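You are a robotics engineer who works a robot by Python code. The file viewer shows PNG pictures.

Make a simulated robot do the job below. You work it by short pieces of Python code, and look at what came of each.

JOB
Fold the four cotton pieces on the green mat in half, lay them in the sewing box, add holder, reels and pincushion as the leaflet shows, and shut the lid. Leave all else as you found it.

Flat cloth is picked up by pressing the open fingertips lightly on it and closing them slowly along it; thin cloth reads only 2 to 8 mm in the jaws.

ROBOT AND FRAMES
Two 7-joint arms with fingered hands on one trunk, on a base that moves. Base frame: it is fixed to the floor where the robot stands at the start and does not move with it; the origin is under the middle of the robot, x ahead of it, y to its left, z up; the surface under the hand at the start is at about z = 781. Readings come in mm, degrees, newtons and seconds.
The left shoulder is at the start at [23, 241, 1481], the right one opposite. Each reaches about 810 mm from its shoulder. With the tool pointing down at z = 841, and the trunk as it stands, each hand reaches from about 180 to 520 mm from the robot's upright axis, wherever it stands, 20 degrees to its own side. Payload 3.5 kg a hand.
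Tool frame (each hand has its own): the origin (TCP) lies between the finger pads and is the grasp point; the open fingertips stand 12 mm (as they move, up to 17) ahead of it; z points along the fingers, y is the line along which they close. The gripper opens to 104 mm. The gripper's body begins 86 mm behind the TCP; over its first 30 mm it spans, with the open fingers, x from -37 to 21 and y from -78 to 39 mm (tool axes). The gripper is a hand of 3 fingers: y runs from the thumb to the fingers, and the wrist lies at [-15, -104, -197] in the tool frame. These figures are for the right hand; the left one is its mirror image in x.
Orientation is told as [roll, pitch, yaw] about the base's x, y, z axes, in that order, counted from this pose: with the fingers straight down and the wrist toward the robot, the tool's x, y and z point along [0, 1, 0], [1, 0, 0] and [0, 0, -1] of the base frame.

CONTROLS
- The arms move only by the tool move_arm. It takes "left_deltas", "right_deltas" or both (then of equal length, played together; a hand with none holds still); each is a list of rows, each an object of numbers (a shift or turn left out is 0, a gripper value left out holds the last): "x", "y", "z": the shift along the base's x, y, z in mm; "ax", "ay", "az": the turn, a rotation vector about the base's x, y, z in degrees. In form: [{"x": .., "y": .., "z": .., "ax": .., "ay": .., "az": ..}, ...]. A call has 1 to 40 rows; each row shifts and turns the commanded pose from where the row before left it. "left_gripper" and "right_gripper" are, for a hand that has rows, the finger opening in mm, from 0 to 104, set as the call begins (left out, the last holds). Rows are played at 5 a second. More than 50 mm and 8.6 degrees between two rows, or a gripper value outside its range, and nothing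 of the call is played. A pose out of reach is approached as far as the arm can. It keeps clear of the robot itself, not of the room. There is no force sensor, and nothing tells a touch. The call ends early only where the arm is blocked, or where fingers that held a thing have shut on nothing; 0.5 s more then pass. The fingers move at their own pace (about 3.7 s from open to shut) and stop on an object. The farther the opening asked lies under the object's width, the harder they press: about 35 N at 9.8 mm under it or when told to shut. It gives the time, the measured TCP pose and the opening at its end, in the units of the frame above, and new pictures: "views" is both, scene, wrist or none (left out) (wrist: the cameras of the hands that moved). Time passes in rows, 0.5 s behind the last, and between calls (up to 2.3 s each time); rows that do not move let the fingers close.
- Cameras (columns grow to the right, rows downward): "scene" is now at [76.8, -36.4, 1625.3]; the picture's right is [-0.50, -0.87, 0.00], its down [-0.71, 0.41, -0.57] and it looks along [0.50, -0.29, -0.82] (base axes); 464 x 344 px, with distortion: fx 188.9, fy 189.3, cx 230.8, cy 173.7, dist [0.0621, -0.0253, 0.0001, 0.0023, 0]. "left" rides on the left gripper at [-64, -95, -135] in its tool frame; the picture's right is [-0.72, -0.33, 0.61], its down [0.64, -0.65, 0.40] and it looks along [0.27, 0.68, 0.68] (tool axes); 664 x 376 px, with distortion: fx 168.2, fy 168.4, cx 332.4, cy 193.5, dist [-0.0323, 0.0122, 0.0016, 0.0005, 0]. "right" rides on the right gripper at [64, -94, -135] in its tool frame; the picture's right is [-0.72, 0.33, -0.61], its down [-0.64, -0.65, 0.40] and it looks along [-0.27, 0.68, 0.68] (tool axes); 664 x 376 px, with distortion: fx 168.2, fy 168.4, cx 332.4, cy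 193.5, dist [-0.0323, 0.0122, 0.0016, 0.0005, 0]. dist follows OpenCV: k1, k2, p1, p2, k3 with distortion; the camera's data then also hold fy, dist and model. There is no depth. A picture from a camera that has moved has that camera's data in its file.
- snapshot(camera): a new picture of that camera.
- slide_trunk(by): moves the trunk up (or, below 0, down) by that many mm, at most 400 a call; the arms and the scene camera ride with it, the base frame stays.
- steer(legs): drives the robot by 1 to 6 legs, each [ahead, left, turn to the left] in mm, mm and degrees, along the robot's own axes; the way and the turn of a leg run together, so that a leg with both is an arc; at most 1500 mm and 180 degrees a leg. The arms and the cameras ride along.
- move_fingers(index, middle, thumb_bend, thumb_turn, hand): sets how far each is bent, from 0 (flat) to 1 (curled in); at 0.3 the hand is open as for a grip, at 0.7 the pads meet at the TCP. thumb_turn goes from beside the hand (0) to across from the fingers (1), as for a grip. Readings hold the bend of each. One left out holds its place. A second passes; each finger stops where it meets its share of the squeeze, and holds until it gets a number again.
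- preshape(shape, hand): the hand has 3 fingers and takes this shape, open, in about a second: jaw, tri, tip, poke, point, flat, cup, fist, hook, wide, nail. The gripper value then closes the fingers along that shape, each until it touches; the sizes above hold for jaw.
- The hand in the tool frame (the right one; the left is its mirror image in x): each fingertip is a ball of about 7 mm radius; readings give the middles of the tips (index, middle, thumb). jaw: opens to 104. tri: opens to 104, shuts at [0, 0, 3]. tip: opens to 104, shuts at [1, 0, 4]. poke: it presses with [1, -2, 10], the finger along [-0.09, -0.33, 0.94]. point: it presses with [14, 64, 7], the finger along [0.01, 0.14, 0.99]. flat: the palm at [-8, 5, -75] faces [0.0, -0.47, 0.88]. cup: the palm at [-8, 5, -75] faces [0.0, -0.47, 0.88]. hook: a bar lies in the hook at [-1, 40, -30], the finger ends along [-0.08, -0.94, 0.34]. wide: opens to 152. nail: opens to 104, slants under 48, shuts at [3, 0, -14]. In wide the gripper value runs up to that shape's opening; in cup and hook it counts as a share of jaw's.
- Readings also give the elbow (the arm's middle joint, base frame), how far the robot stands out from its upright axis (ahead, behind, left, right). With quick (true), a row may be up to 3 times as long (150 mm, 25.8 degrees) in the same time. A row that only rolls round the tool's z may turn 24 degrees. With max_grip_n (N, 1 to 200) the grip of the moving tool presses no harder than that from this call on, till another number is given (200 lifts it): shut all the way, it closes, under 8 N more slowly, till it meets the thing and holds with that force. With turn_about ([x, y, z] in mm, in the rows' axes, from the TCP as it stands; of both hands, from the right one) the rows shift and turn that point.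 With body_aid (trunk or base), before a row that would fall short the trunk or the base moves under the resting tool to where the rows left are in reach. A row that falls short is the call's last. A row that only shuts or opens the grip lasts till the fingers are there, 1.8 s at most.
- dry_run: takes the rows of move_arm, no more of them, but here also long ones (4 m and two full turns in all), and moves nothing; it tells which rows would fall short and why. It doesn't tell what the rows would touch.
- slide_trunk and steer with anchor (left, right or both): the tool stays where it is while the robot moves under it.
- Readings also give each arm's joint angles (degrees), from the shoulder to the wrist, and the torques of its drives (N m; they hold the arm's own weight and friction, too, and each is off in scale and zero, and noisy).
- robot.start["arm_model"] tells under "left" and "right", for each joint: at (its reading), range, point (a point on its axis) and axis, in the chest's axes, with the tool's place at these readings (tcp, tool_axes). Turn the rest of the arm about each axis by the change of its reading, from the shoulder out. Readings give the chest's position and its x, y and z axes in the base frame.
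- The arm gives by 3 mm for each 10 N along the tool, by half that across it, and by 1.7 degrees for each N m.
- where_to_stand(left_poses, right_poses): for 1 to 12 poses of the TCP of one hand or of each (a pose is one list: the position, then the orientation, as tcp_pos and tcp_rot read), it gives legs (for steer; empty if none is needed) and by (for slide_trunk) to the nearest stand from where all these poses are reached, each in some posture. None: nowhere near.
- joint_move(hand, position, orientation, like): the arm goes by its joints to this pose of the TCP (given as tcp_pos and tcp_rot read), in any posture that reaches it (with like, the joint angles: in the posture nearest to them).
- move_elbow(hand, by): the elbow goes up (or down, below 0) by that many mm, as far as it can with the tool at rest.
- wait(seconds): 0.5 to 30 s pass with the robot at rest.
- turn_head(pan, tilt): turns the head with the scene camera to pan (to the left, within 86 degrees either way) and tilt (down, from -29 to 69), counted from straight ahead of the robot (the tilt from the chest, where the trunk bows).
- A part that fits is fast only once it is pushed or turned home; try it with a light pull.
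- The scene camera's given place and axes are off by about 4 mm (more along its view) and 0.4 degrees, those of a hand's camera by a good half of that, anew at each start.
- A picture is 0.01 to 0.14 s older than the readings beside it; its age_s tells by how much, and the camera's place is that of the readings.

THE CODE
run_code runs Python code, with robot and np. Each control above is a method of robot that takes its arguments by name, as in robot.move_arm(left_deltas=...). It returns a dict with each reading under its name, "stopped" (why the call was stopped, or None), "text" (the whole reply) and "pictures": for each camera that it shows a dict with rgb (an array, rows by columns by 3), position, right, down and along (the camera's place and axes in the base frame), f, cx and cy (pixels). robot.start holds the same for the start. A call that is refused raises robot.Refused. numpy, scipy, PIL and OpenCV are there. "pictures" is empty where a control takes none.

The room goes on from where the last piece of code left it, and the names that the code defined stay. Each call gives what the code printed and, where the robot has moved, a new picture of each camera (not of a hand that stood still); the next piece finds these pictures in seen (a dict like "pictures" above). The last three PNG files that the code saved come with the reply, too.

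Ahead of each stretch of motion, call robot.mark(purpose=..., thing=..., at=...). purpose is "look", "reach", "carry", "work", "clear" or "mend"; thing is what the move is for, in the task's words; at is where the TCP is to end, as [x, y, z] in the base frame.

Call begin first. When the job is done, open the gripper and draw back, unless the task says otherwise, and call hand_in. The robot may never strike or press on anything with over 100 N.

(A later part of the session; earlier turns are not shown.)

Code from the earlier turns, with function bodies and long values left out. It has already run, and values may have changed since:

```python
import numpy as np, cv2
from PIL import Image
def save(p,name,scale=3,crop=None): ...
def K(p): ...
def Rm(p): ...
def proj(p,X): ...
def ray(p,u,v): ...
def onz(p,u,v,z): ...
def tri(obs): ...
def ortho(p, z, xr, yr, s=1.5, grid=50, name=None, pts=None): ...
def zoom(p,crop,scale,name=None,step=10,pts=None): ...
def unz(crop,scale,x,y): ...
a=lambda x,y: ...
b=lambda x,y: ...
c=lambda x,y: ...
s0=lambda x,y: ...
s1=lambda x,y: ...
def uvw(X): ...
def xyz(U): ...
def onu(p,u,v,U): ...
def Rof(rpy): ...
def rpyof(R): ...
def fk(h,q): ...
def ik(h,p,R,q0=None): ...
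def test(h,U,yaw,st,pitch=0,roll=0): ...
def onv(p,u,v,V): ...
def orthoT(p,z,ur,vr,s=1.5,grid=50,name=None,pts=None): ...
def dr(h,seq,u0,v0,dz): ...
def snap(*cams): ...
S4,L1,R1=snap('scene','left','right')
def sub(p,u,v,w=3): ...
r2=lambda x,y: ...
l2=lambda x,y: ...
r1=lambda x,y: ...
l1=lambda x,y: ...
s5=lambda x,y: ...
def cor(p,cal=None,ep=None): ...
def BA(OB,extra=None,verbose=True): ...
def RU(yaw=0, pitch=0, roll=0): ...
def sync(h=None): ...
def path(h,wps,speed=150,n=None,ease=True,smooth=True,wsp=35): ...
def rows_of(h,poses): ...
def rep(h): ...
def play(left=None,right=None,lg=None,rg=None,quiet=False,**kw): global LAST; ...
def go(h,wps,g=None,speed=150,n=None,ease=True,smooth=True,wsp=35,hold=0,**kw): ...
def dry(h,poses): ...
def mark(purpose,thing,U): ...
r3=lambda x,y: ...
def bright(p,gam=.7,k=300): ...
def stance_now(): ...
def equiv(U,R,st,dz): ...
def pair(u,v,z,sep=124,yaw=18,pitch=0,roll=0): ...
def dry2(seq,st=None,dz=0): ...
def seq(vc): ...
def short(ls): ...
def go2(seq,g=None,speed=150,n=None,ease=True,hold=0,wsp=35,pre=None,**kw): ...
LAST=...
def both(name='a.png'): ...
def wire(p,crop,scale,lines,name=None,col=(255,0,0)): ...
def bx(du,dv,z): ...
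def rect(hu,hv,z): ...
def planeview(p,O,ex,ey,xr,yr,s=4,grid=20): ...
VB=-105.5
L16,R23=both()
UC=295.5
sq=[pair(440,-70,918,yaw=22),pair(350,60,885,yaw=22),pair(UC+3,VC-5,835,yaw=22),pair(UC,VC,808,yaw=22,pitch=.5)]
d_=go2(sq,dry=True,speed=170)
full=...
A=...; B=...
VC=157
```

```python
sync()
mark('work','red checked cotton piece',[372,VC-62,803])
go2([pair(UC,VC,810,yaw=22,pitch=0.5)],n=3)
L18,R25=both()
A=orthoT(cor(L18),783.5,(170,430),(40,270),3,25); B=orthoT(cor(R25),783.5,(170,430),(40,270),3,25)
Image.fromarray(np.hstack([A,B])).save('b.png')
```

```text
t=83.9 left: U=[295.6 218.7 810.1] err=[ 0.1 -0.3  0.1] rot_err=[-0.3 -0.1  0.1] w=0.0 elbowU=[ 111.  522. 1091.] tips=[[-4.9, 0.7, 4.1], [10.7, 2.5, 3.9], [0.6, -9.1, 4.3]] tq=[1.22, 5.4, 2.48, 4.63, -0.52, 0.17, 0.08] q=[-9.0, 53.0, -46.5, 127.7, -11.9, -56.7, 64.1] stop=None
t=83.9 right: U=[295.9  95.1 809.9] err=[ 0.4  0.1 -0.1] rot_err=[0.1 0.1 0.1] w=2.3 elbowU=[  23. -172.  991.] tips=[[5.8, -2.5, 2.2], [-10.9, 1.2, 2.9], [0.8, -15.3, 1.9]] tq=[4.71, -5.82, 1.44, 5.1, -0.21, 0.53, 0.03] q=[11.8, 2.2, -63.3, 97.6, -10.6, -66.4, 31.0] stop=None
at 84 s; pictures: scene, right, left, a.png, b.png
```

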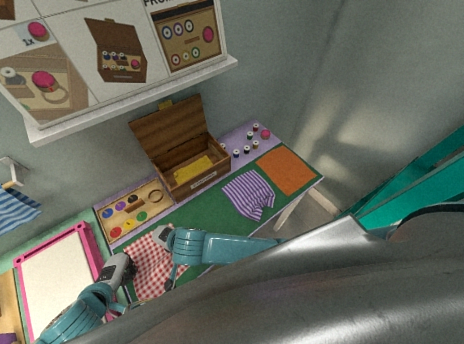

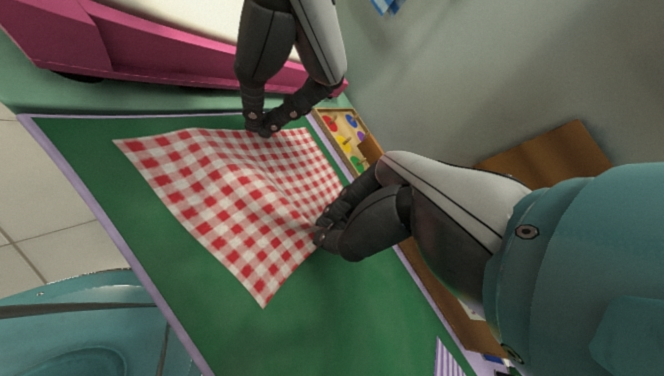

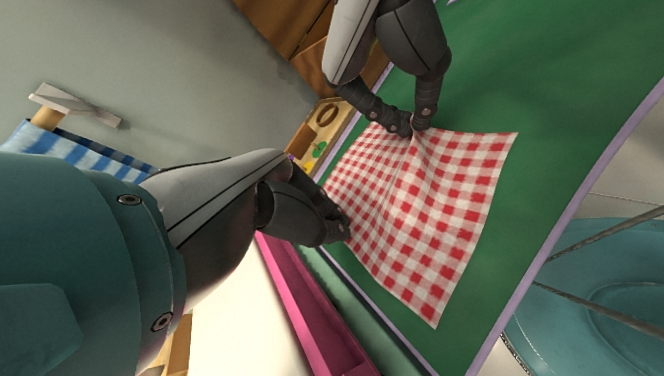

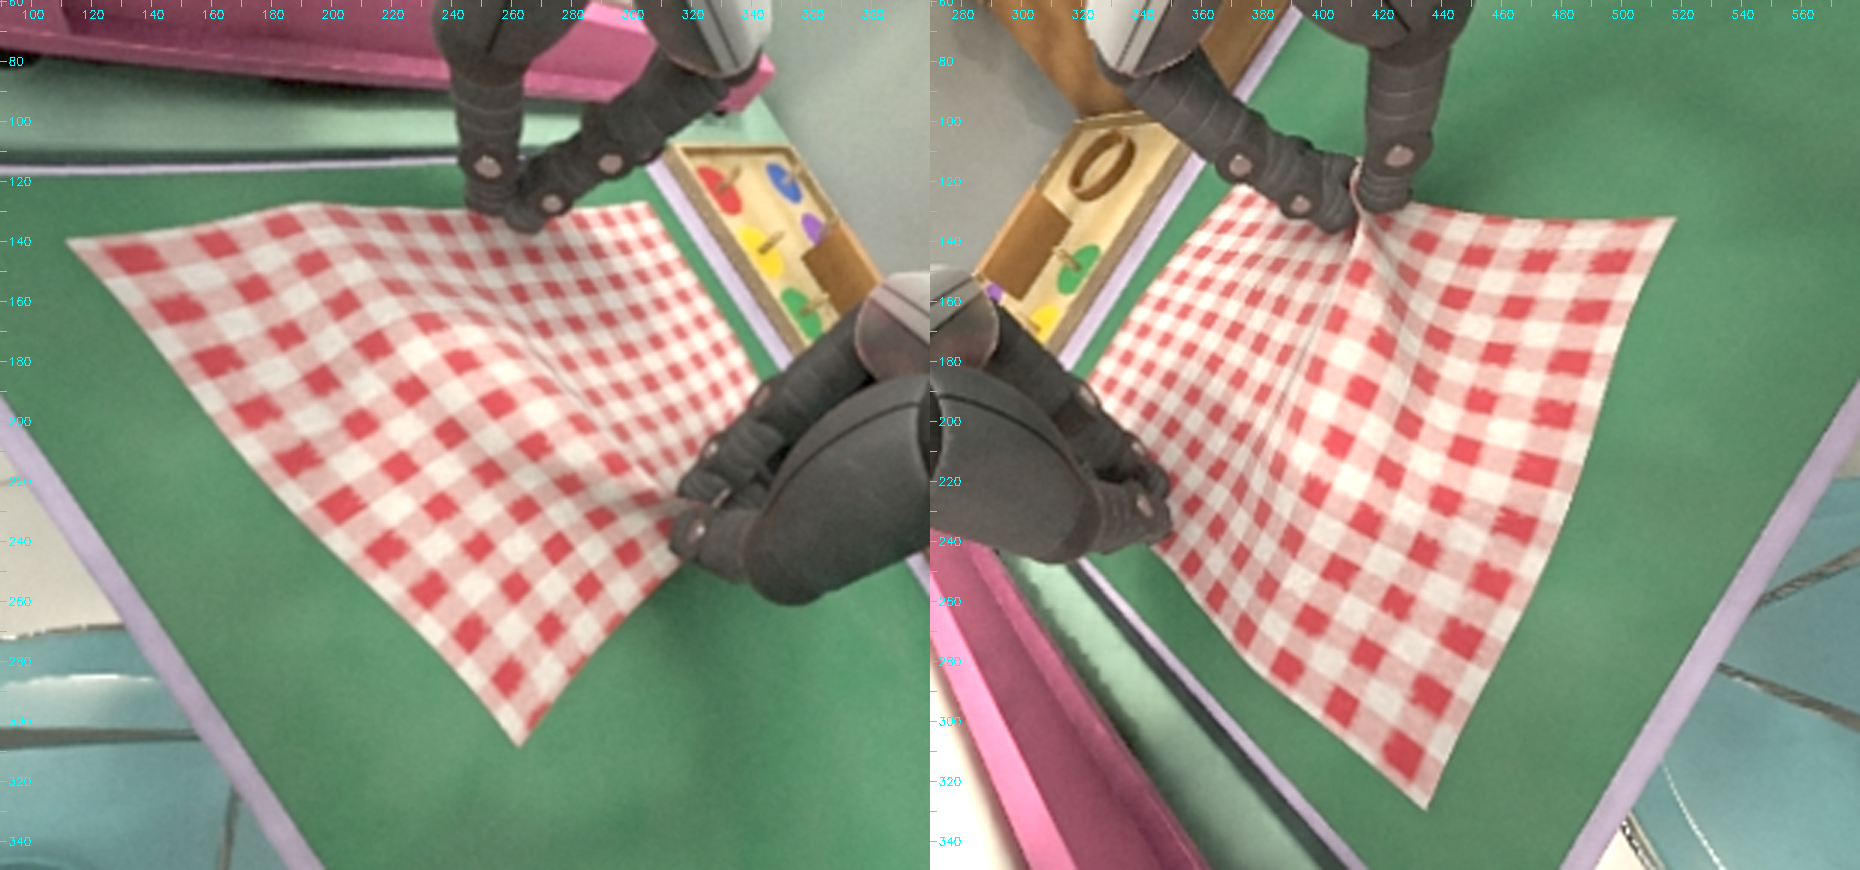

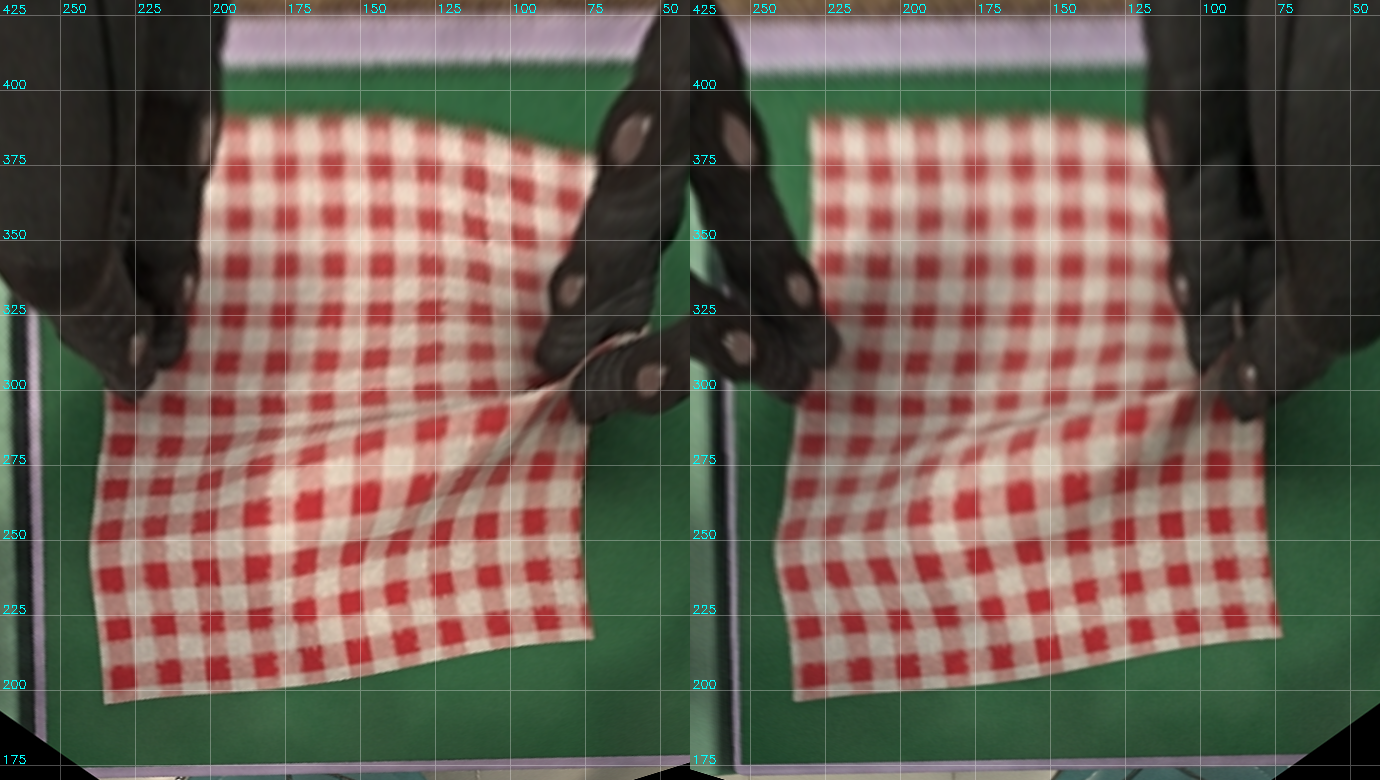

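```python
def level(h,extra=0.5):
    t=np.array(LAST[h+'_fingertips']); f=t[:2]; zf=f[:,2].max(); dy=f[:,1].mean()-t[2,1]
    pit=np.degrees(np.arctan2(zf-t[2,2],dy))+extra
    zc_=max(t[i,2]-t[i,1]*np.sin(np.radians(pit)) for i in range(3))
    return pit,783.2+7+zc_
mark('mend','red checked cotton piece',[291,216,793])
go('left',[([291,216,808],RU(-22,1.5))],n=3,g=56,hold=6,quiet=True)
pit,zt=level('left'); print(LAST['left_fingertips'],pit,zt)
go('left',[([291,216,zt-1.0],RU(-22,pit))],n=4)
go('left',[([291,216,zt-1.5],None)],n=8,ease=False,g=0,hold=3)
L19,R26=both()
```

```text
[[-5.6, 35.5, 4.0], [10.9, 35.0, 4.3], [-0.2, -36.0, 2.6]] 1.8667978698968777 793.9727361784726
t=87.7 left: U=[291.3 215.6 794.9] err=[ 0.3 -0.4  1.9] rot_err=[-0.2  0.   0.1] w=55.5 elbowU=[ 101.  518. 1084.] tips=[[-5.6, 35.5, 4.0], [10.9, 35.0, 4.3], [-0.2, -36.0, 2.6]] tq=[0.92, 5.24, 1.58, 2.68, -0.13, 0.23, -0.03] q=[-10.7, 51.0, -46.8, 124.5, -16.2, -53.7, 65.7] stop=None
t=92.5 left: U=[290.6 216.2 793.3] err=[-0.4  0.2  0.8] rot_err=[-0.2  0.1  0.1] w=1.7 elbowU=[ 101.  517. 1084.] tips=[[-4.3, -4.9, 1.0], [10.8, -4.0, 1.7], [-0.2, -14.9, 0.8]] tq=[1.11, 4.56, 2.04, 3.84, -0.39, 0.24, 0.03] q=[-10.8, 50.9, -46.8, 124.2, -16.3, -53.5, 65.8] stop=None
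at 93 s; pictures: scene, left, a.png
```

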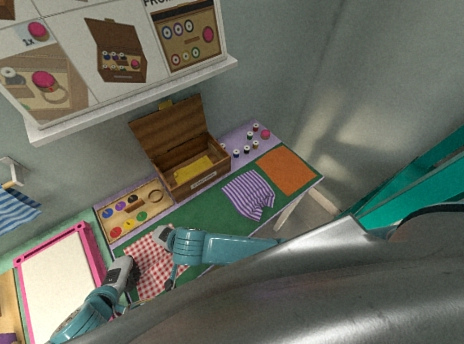

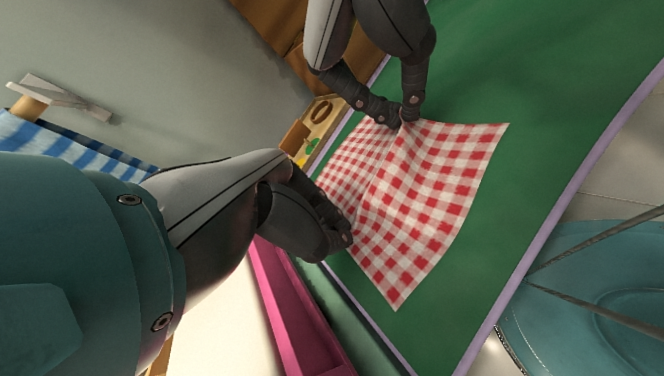

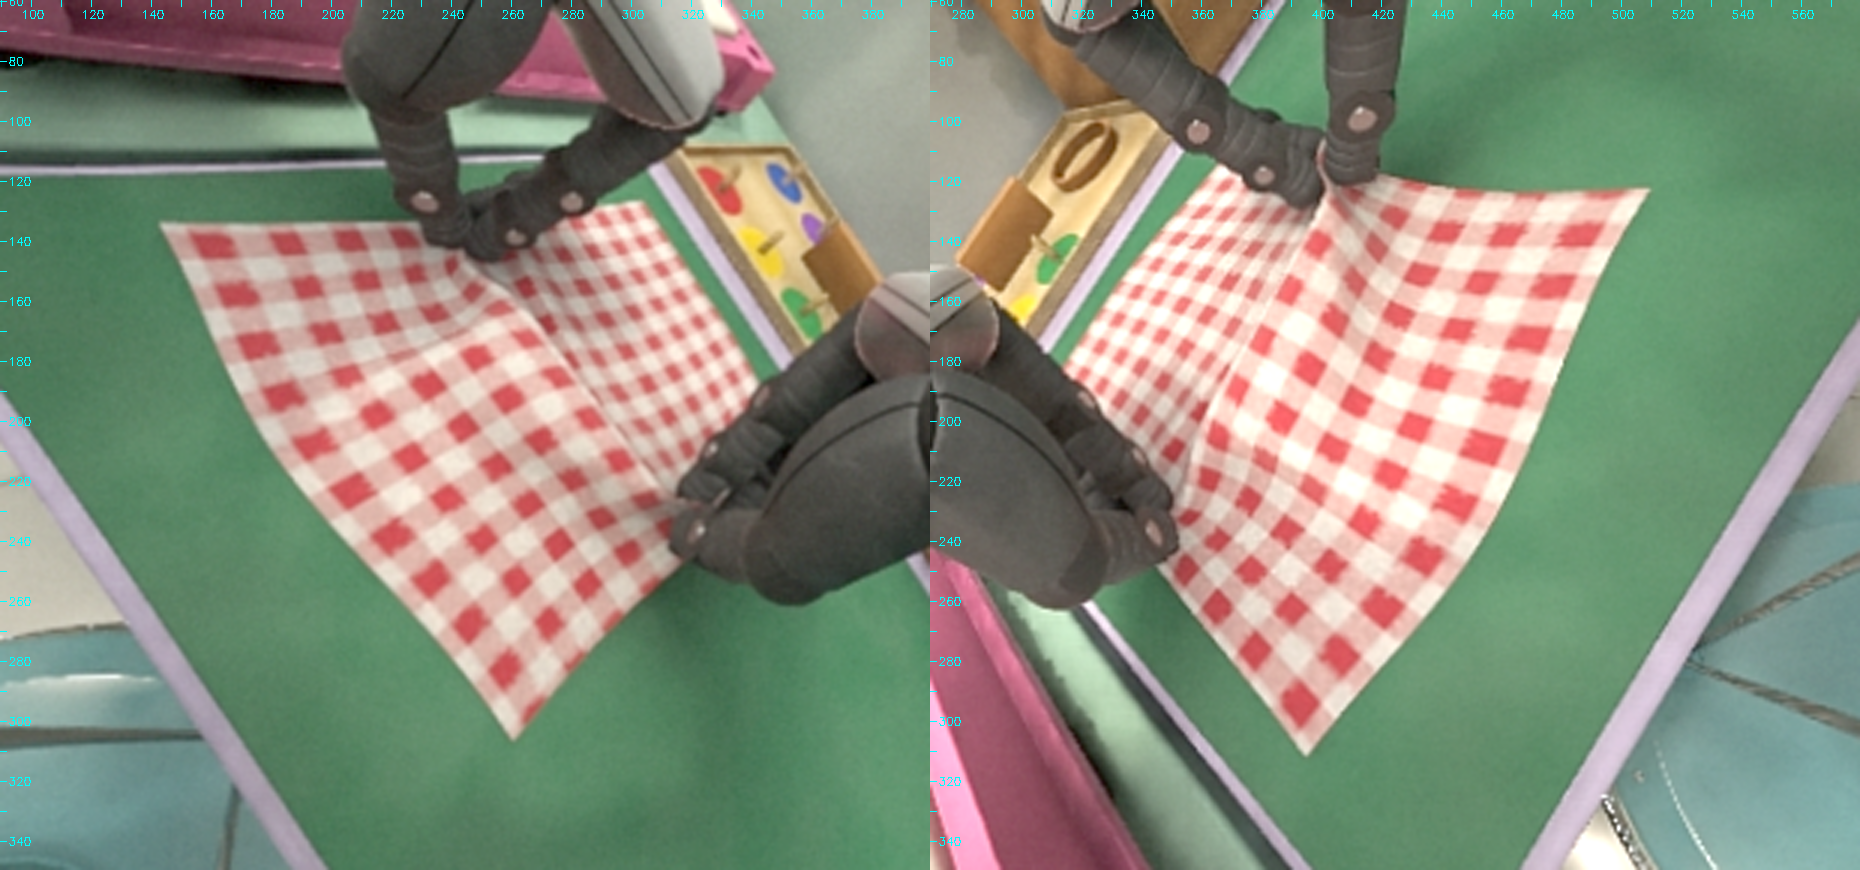

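```python
mark('work','red checked cotton piece',[372,VC-62,803])
go2([pair(294,156,822,sep=122,yaw=22,pitch=1)],n=4)
L20,R27=both()
A=orthoT(cor(L20),783.5,(170,430),(40,270),3,25); B=orthoT(cor(R27),783.5,(170,430),(40,270),3,25)
Image.fromarray(np.hstack([A,B])).save('b.png')
```

```text
t=93.8 left: U=[294.1 217.6 822.1] err=[0.1 0.6 0.1] rot_err=[ 0.  -0.3  0.1] w=1.6 elbowU=[ 108.  524. 1093.] tips=[[-4.3, -4.9, 1.0], [10.8, -4.0, 1.7], [-0.2, -14.9, 0.8]] tq=[2.0, 4.27, 2.28, 4.11, -0.35, 0.33, 0.01] q=[-9.8, 53.3, -45.7, 130.3, -12.2, -58.8, 63.5] stop=None
t=93.8 right: U=[294.3  94.7 822.2] err=[ 0.3 -0.3  0.2] rot_err=[-0.2  0.2  0.1] w=2.3 elbowU=[  22. -172.  990.] tips=[[5.8, -2.5, 2.2], [-10.9, 1.2, 2.9], [0.8, -15.3, 1.9]] tq=[4.5, -5.72, 1.39, 4.91, -0.21, 0.54, 0.05] q=[11.6, 2.3, -63.3, 100.3, -11.0, -68.8, 30.5] stop=None
at 94 s; pictures: scene, right, left, a.png, b.png
```

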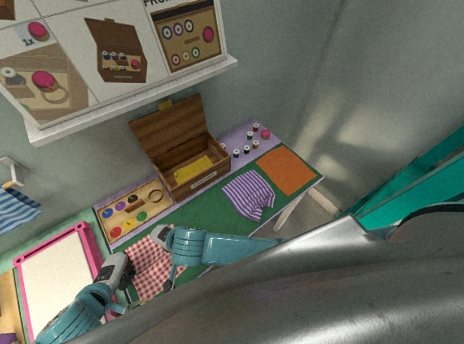

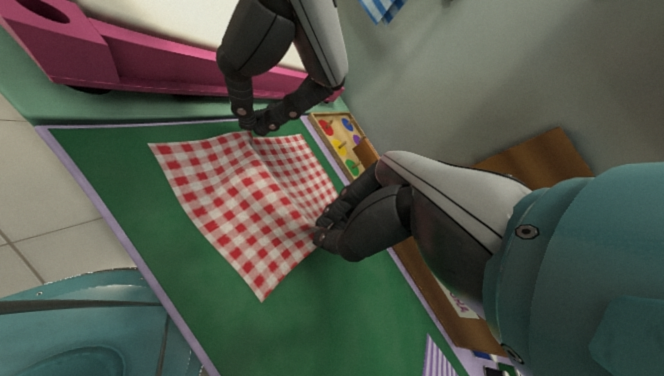

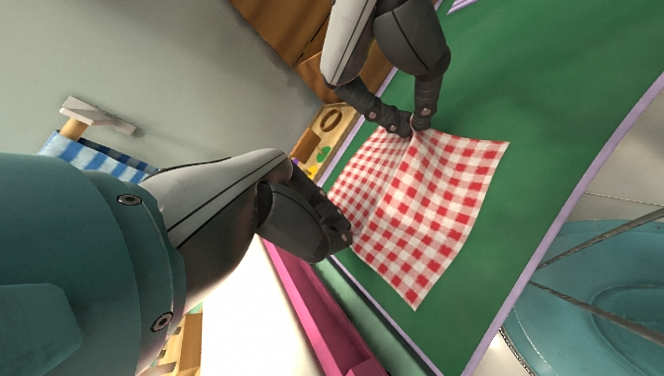

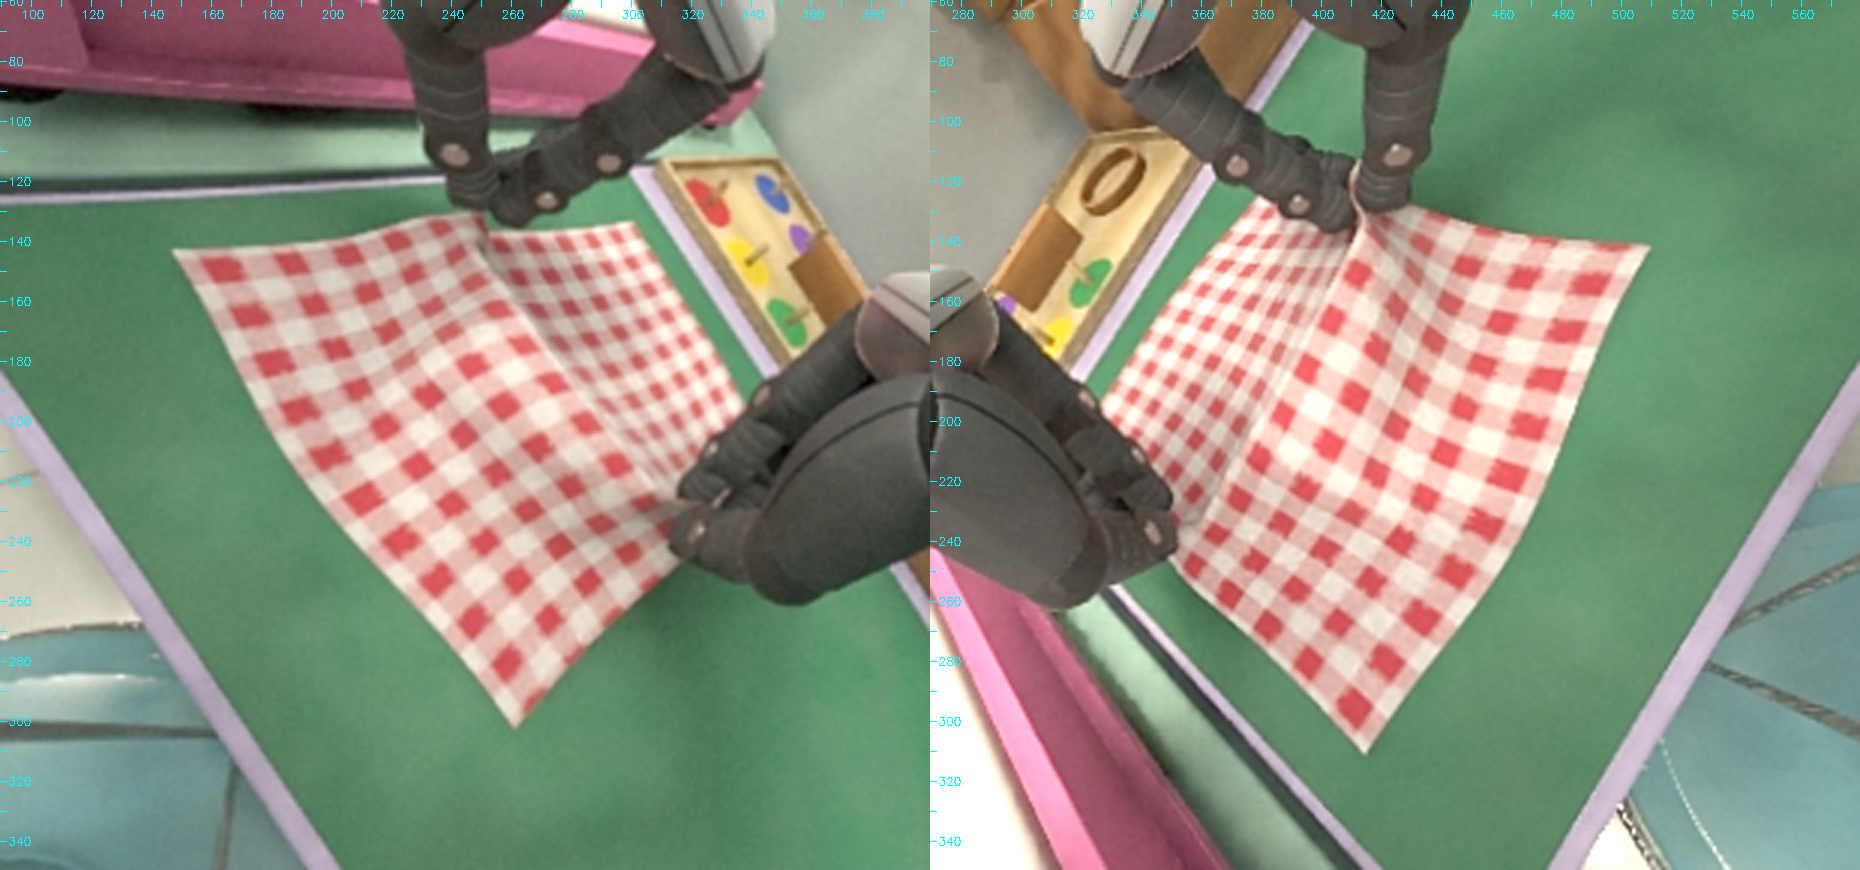

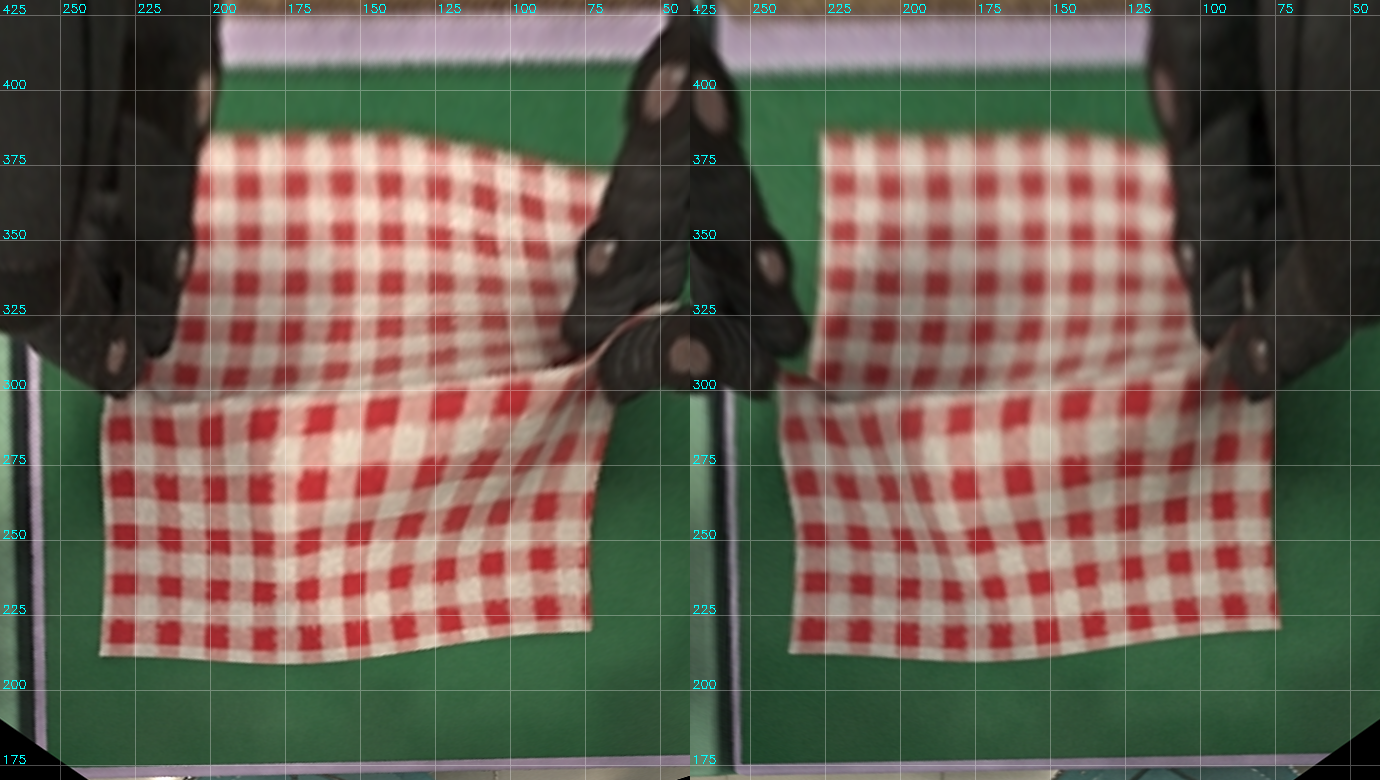

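```python
mark('mend','red checked cotton piece',[291,214,793])
go('left',[([291,214,820],RU(-22,1))],n=2,g=44,hold=6,quiet=True)
pit,zt=level('left',0.0); print(LAST['left_fingertips'],pit,zt)
go('left',[([291,214,zt-0.2],RU(-22,pit))],n=5)
go('left',[([291,214,zt-0.7],None)],n=7,ease=False,g=0,hold=2)
L21,R28=both()
```

```text
[[-6.1, 28.6, 4.2], [11.1, 29.0, 4.3], [0.3, -30.3, 2.5]] 1.7445098415889106 793.6224149135561
t=96.9 left: U=[290.8 213.9 794.8] err=[-0.2 -0.1  1.4] rot_err=[-0.   0.3  0.1] w=41.9 elbowU=[  99.  515. 1082.] tips=[[-6.1, 28.6, 4.2], [11.1, 29.0, 4.3], [0.9, -30.2, 3.3]] tq=[1.21, 4.98, 1.38, 3.19, -0.09, 0.1, -0.01] q=[-10.7, 50.3, -46.4, 124.5, -15.4, -54.3, 64.5] stop=None
t=101.0 left: U=[289.  213.6 795.4] err=[-2.  -0.4  2.5] rot_err=[0.  0.6 0.1] w=0.0 elbowU=[ 100.  515. 1082.] tips=[[-6.2, -0.7, 3.3], [10.6, -1.9, 4.1], [1.5, -14.7, 4.7]] tq=[1.78, 4.65, 2.08, 2.19, -0.41, 0.18, 0.02] q=[-10.7, 50.4, -46.4, 124.8, -15.1, -54.6, 64.4] stop=None
at 101 s; pictures: scene, left, a.png
```

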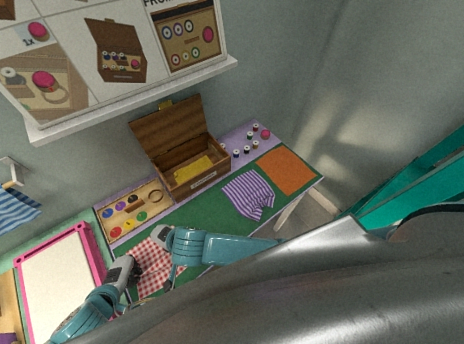

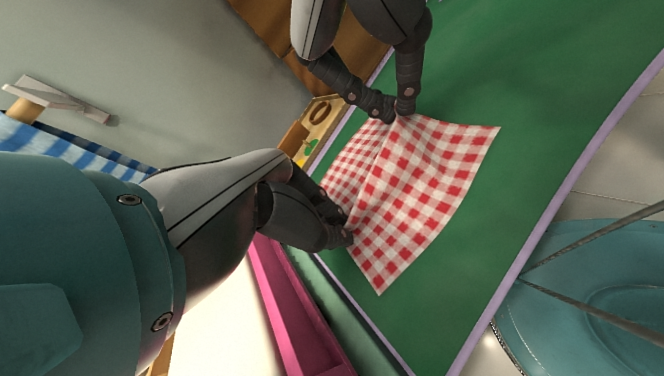

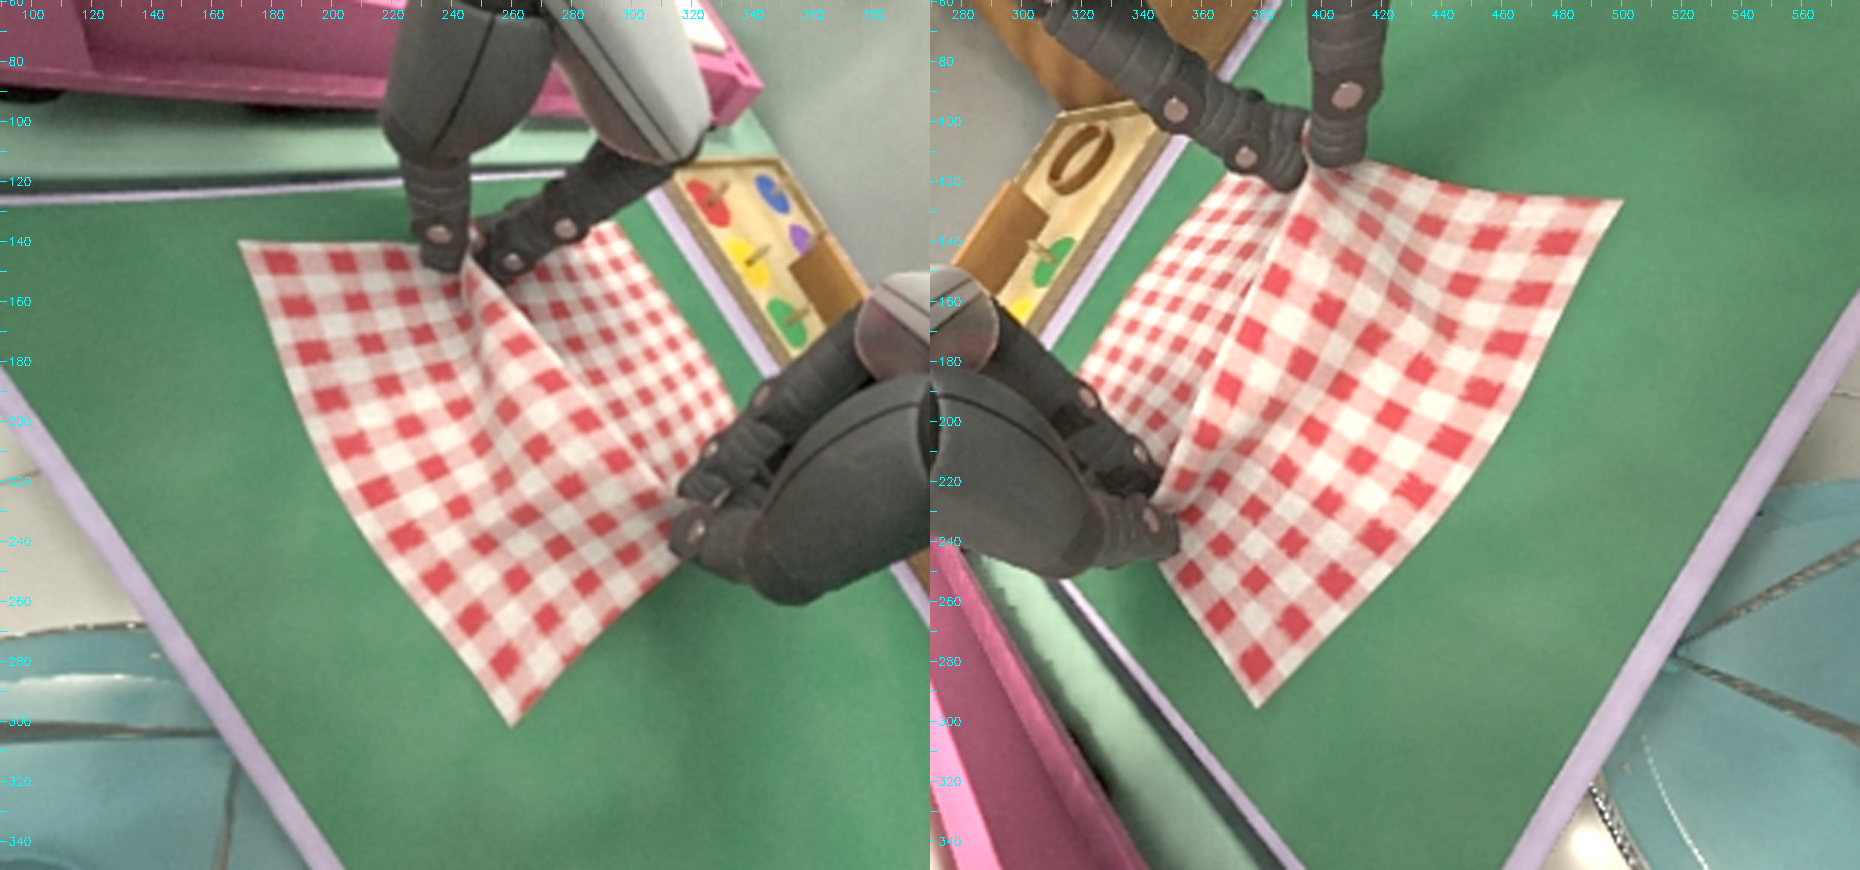

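```python
mark('work','red checked cotton piece',[378,95,803])
V=155.5;SP=121
sq=[pair(293,V,835,sep=SP,yaw=22),pair(296,V,897,sep=SP,yaw=22),pair(318,V,876,sep=SP,yaw=22),pair(352,V,842,sep=SP,yaw=22),pair(378,V,804,sep=SP,yaw=22)]
d_=go2(sq,dry=True,speed=80); print(d_)
if 'every row' in d_[1][0]:
    go2(sq,speed=80)
    L22,R29=both()
    A=orthoT(cor(L22),785,(220,430),(40,270),3,25); B=orthoT(cor(R29),785,(220,430),(40,270),3,25)
    Image.fromarray(np.hstack([A,B])).save('b.png')
```

```text
(18, ['left hand would fall short: row 8 (row 8: joint 4 at its end (1 is at the shoulder); short by 3.0 mm and 0.0 degrees; another posture of the arm reaches the last pose; with body_aid the robot looks for a place from which the rows are in reach)'])
at 101 s; pictures: scene
```

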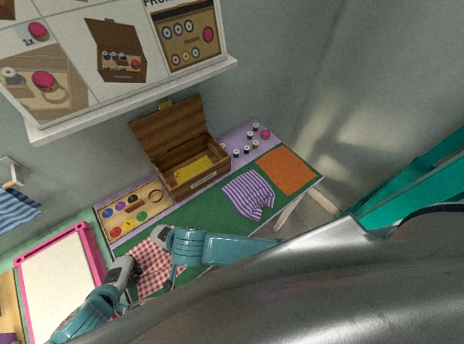

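```python
mark('work','red checked cotton piece',[375,60,803])
V=120
sq=[pair(293,152,835,sep=SP,yaw=22),pair(296,V+4,897,sep=SP,yaw=22),pair(317,V,876,sep=SP,yaw=22),pair(350,V,842,sep=SP,yaw=22),pair(376,V,804,sep=SP,yaw=22)]
d_=go2(sq,dry=True,speed=80); print(d_)
if 'every row' in d_[1][0]:
    go2(sq,speed=80)
    L22,R29=both()
    A=orthoT(cor(L22),785,(220,430),(10,240),3,25); B=orthoT(cor(R29),785,(220,430),(10,240),3,25)
    Image.fromarray(np.hstack([A,B])).save('b.png')
```

```text
(19, ['every row is in reach'])
t=105.3 left: U=[376.  180.5 803.4] err=[ 0.   0.  -0.6] rot_err=[0.  0.1 0.2] w=0.0 elbowU=[ 156.  474. 1057.] tips=[[-6.9, 0.3, 2.5], [11.2, -1.3, 4.6], [-0.1, -13.1, 3.2]] tq=[4.29, 3.78, 3.47, 4.69, -0.41, 0.31, 0.04] q=[6.6, 43.5, -46.9, 115.6, 1.6, -58.3, 52.9] stop=None
t=105.3 right: U=[376.3  59.5 804.2] err=[ 0.3 -0.   0.2] rot_err=[-0.1  0.1  0.1] w=1.7 elbowU=[  75. -177. 1005.] tips=[[6.1, -0.4, 3.1], [-10.9, 1.2, 2.9], [1.4, -14.1, 1.8]] tq=[6.5, -5.46, 1.87, 4.81, -0.22, 0.58, 0.08] q=[21.3, 0.6, -56.2, 85.8, 0.6, -60.6, 23.6] stop=None
at 105 s; pictures: scene, right, left, a.png, b.png
```

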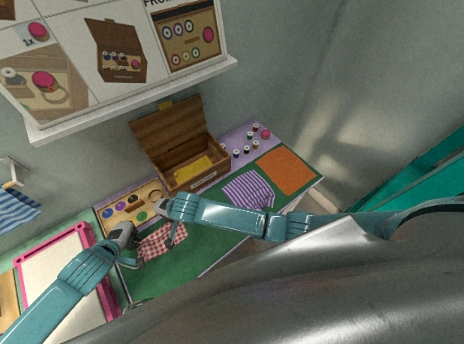

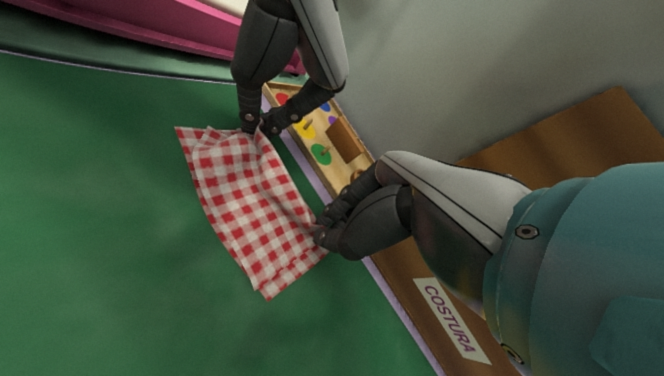

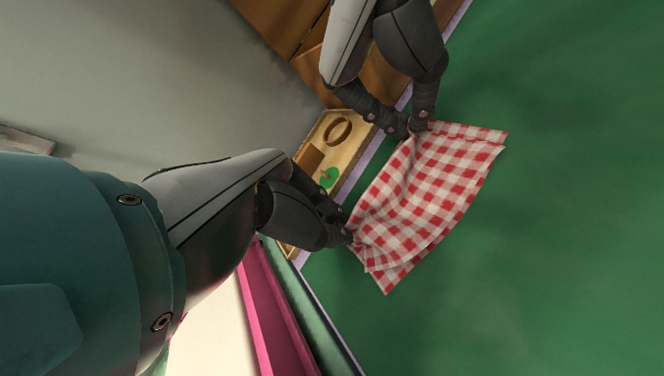

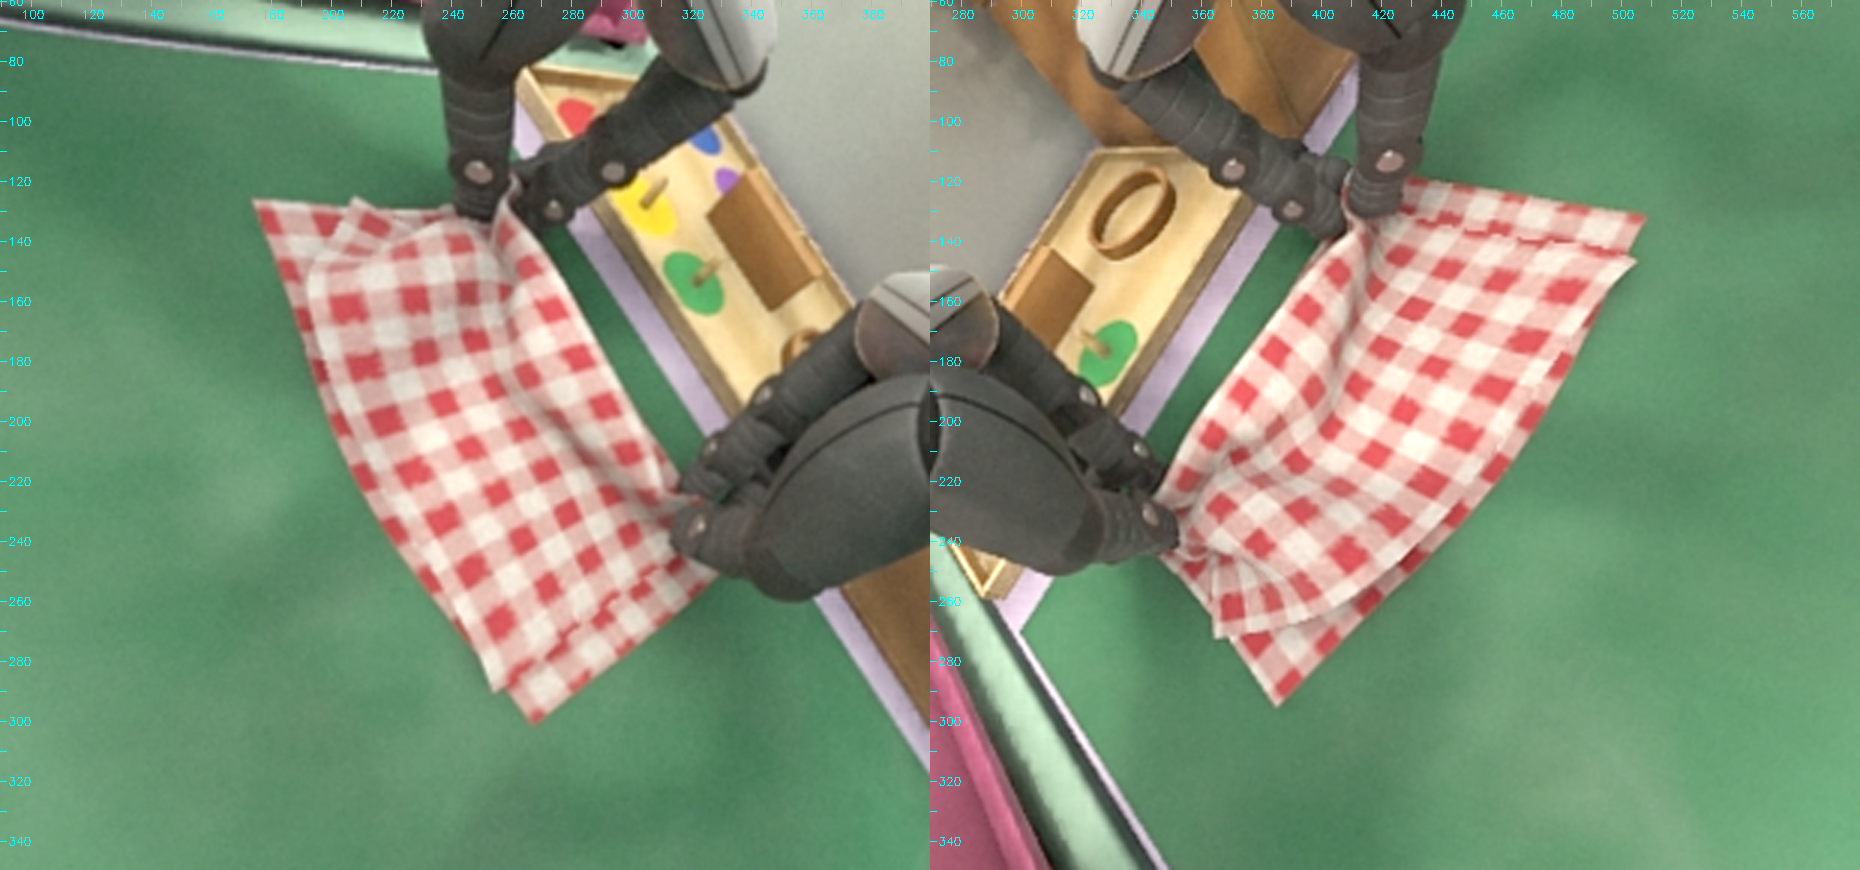

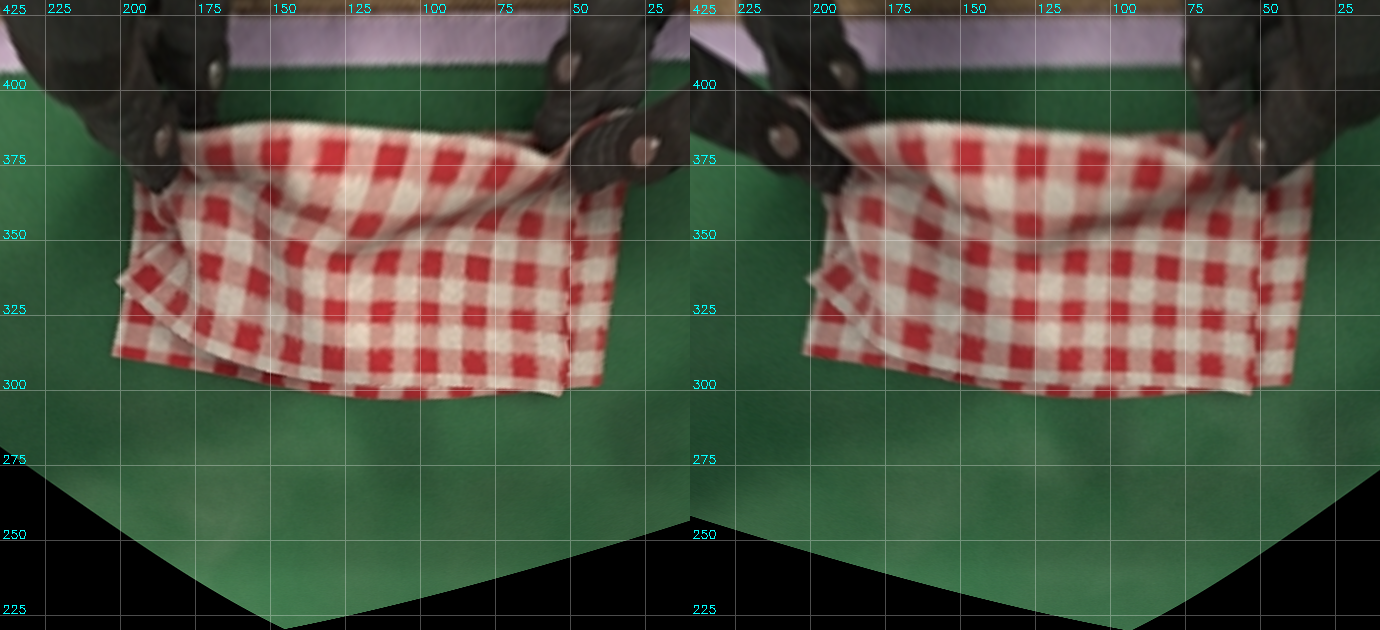

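```python
S15=snap('scene')
Image.fromarray(np.hstack([zoom(R1,(430,50,550,150),7),zoom(L1,(150,30,270,130),7)])).save('a.png')
zoom(S15,(0,40,260,160),5,'b.png')
```

```text
at 105 s; pictures: a.png, b.png
```

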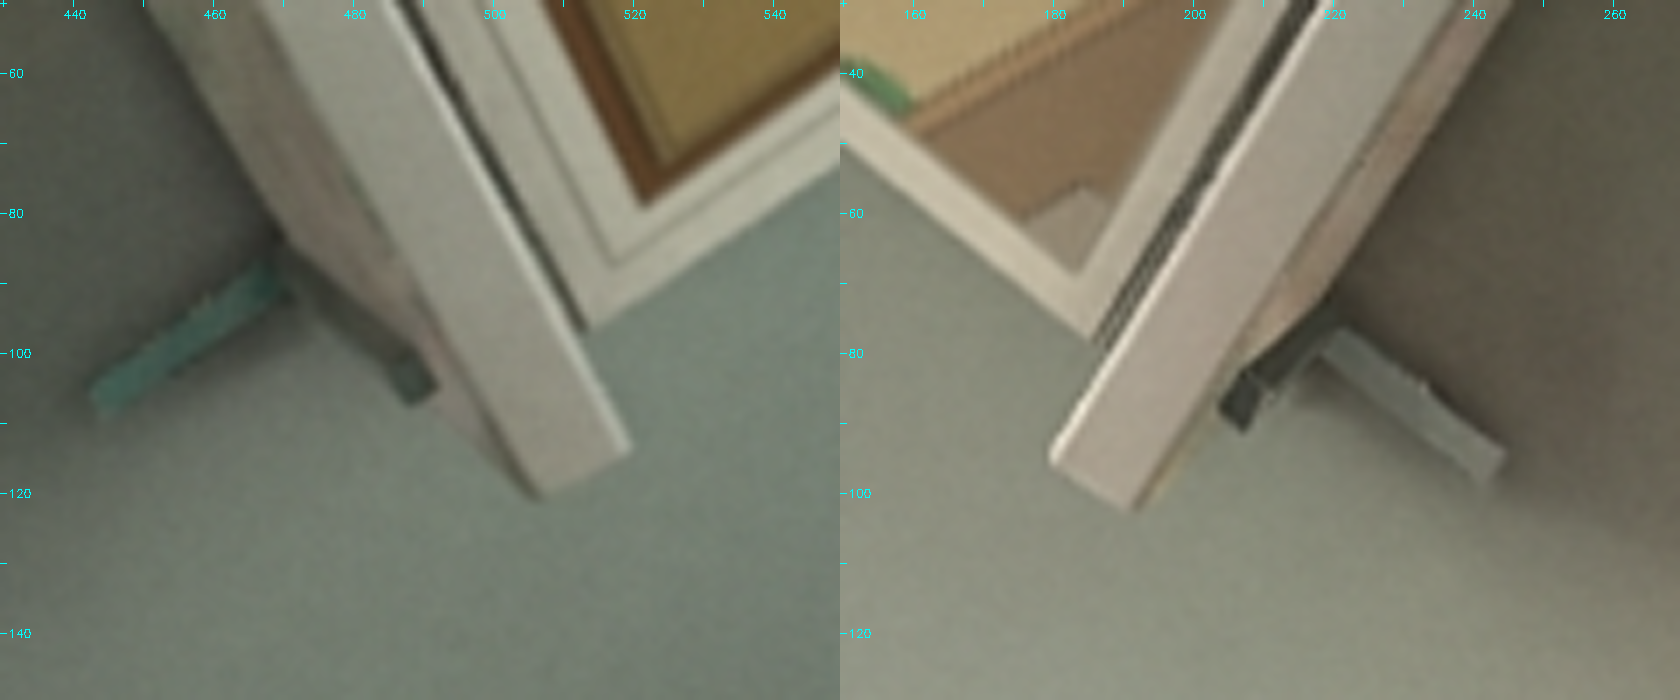

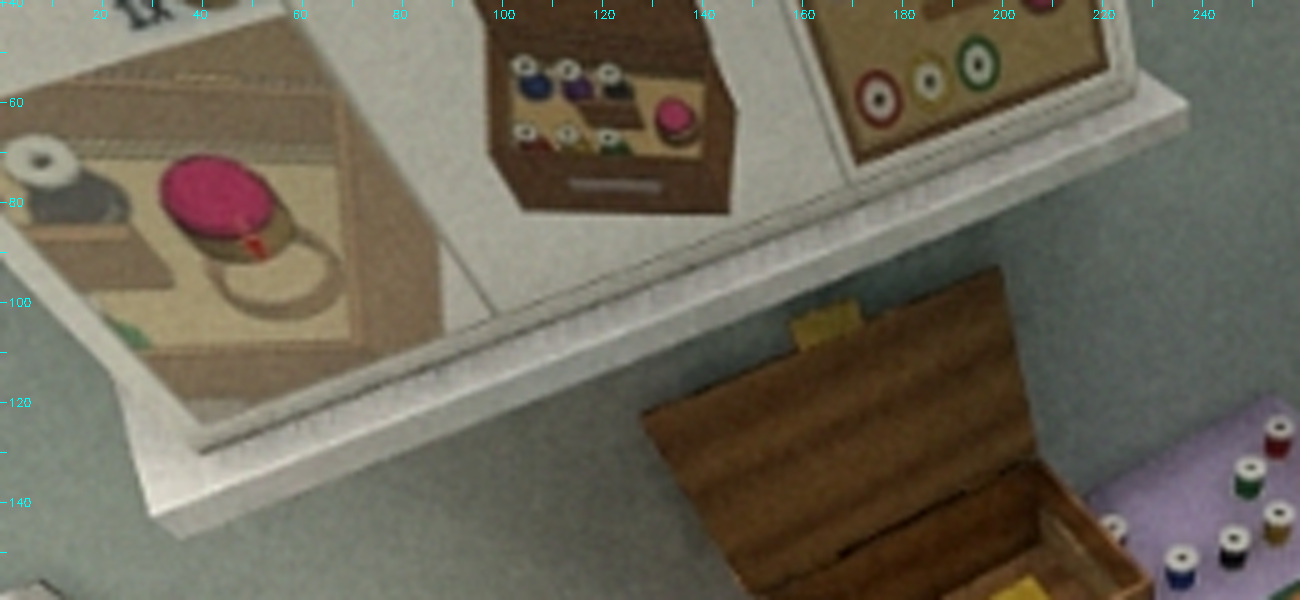

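```python
for nm,o in {'R bottom':[(cor(R1),)+unz((430,50),7,542,502),(cor(S15),)+unz((0,40),5,1186,131)],'R top':[(cor(R1),)+unz((430,50),7,633,447),(cor(S15),)+unz((0,40),5,1190,103)],
             'L bottom':[(cor(L1),)+unz((150,30),7,1131-840,512),(cor(S15),)+unz((0,40),5,182,540)],'L top':[(cor(L1),)+unz((150,30),7,1047-840,462),(cor(S15),)+unz((0,40),5,149,517)]}.items():
    X,e=tri(o); print(nm,uvw(X).round(1),e)
sq=[pair(352,108,860,sep=SP,yaw=22),pair(345,30,950,sep=SP,yaw=22),pair(385,-80,1005,sep=SP,yaw=22),pair(430,VB,1010,sep=SP,yaw=22),pair(460,VB,1003,sep=SP,yaw=22)]
print(go2(sq,dry=True,speed=120))
```

```text
R bottom [ 477.1 -285.3 1167.5] [array([-0.2, -0.2]), array([ 0.1, -0. ])]
R top [ 475.8 -284.6 1181.5] [array([0.7, 0.5]), array([-0.4,  0.1])]
L bottom [ 466.8  173.5 1167.5] [array([-0.,  0.]), array([ 0., -0.])]
L top [ 465.7  173.8 1180.9] [array([-0., -0.]), array([-0., -0.])]
(21, ['every row is in reach'])
at 105 s; pictures: scene
```

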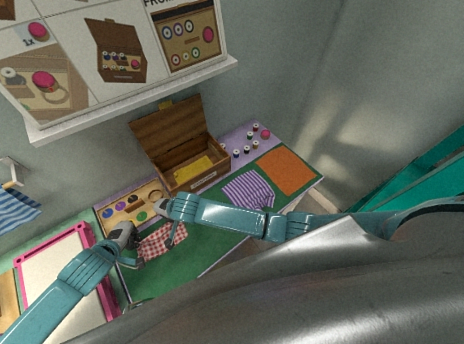

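```python
mark('carry','red checked cotton piece',[528,VB-SP/2,815])
go2(sq,speed=120)
L23,R30=both()
```

```text
t=109.9 left: U=[ 460.1  -44.6 1002.4] err=[ 0.1  0.4 -0.6] rot_err=[-0.2 -0.1  0.2] w=0.0 elbowU=[ 319.  266. 1102.] tips=[[-6.9, 0.3, 2.5], [11.2, -1.3, 4.6], [-0.1, -13.1, 3.2]] tq=[10.3, -1.69, 4.4, 3.64, -0.55, 0.42, 0.08] q=[53.0, 10.0, -58.6, 100.7, 18.1, -93.8, 53.9] stop=None
t=109.9 right: U=[ 459.4 -165.7 1003.4] err=[-0.6  0.3  0.4] rot_err=[-0.1  0.1  0.1] w=1.7 elbowU=[ 136. -316. 1080.] tips=[[6.1, -0.4, 3.1], [-10.9, 1.2, 2.9], [1.4, -14.1, 1.8]] tq=[11.04, 1.1, 4.24, 3.98, -0.05, 0.6, 0.07] q=[42.5, 22.0, -32.6, 101.2, 39.4, -83.3, 4.1] stop=None
at 110 s; pictures: scene, right, left, a.png
```

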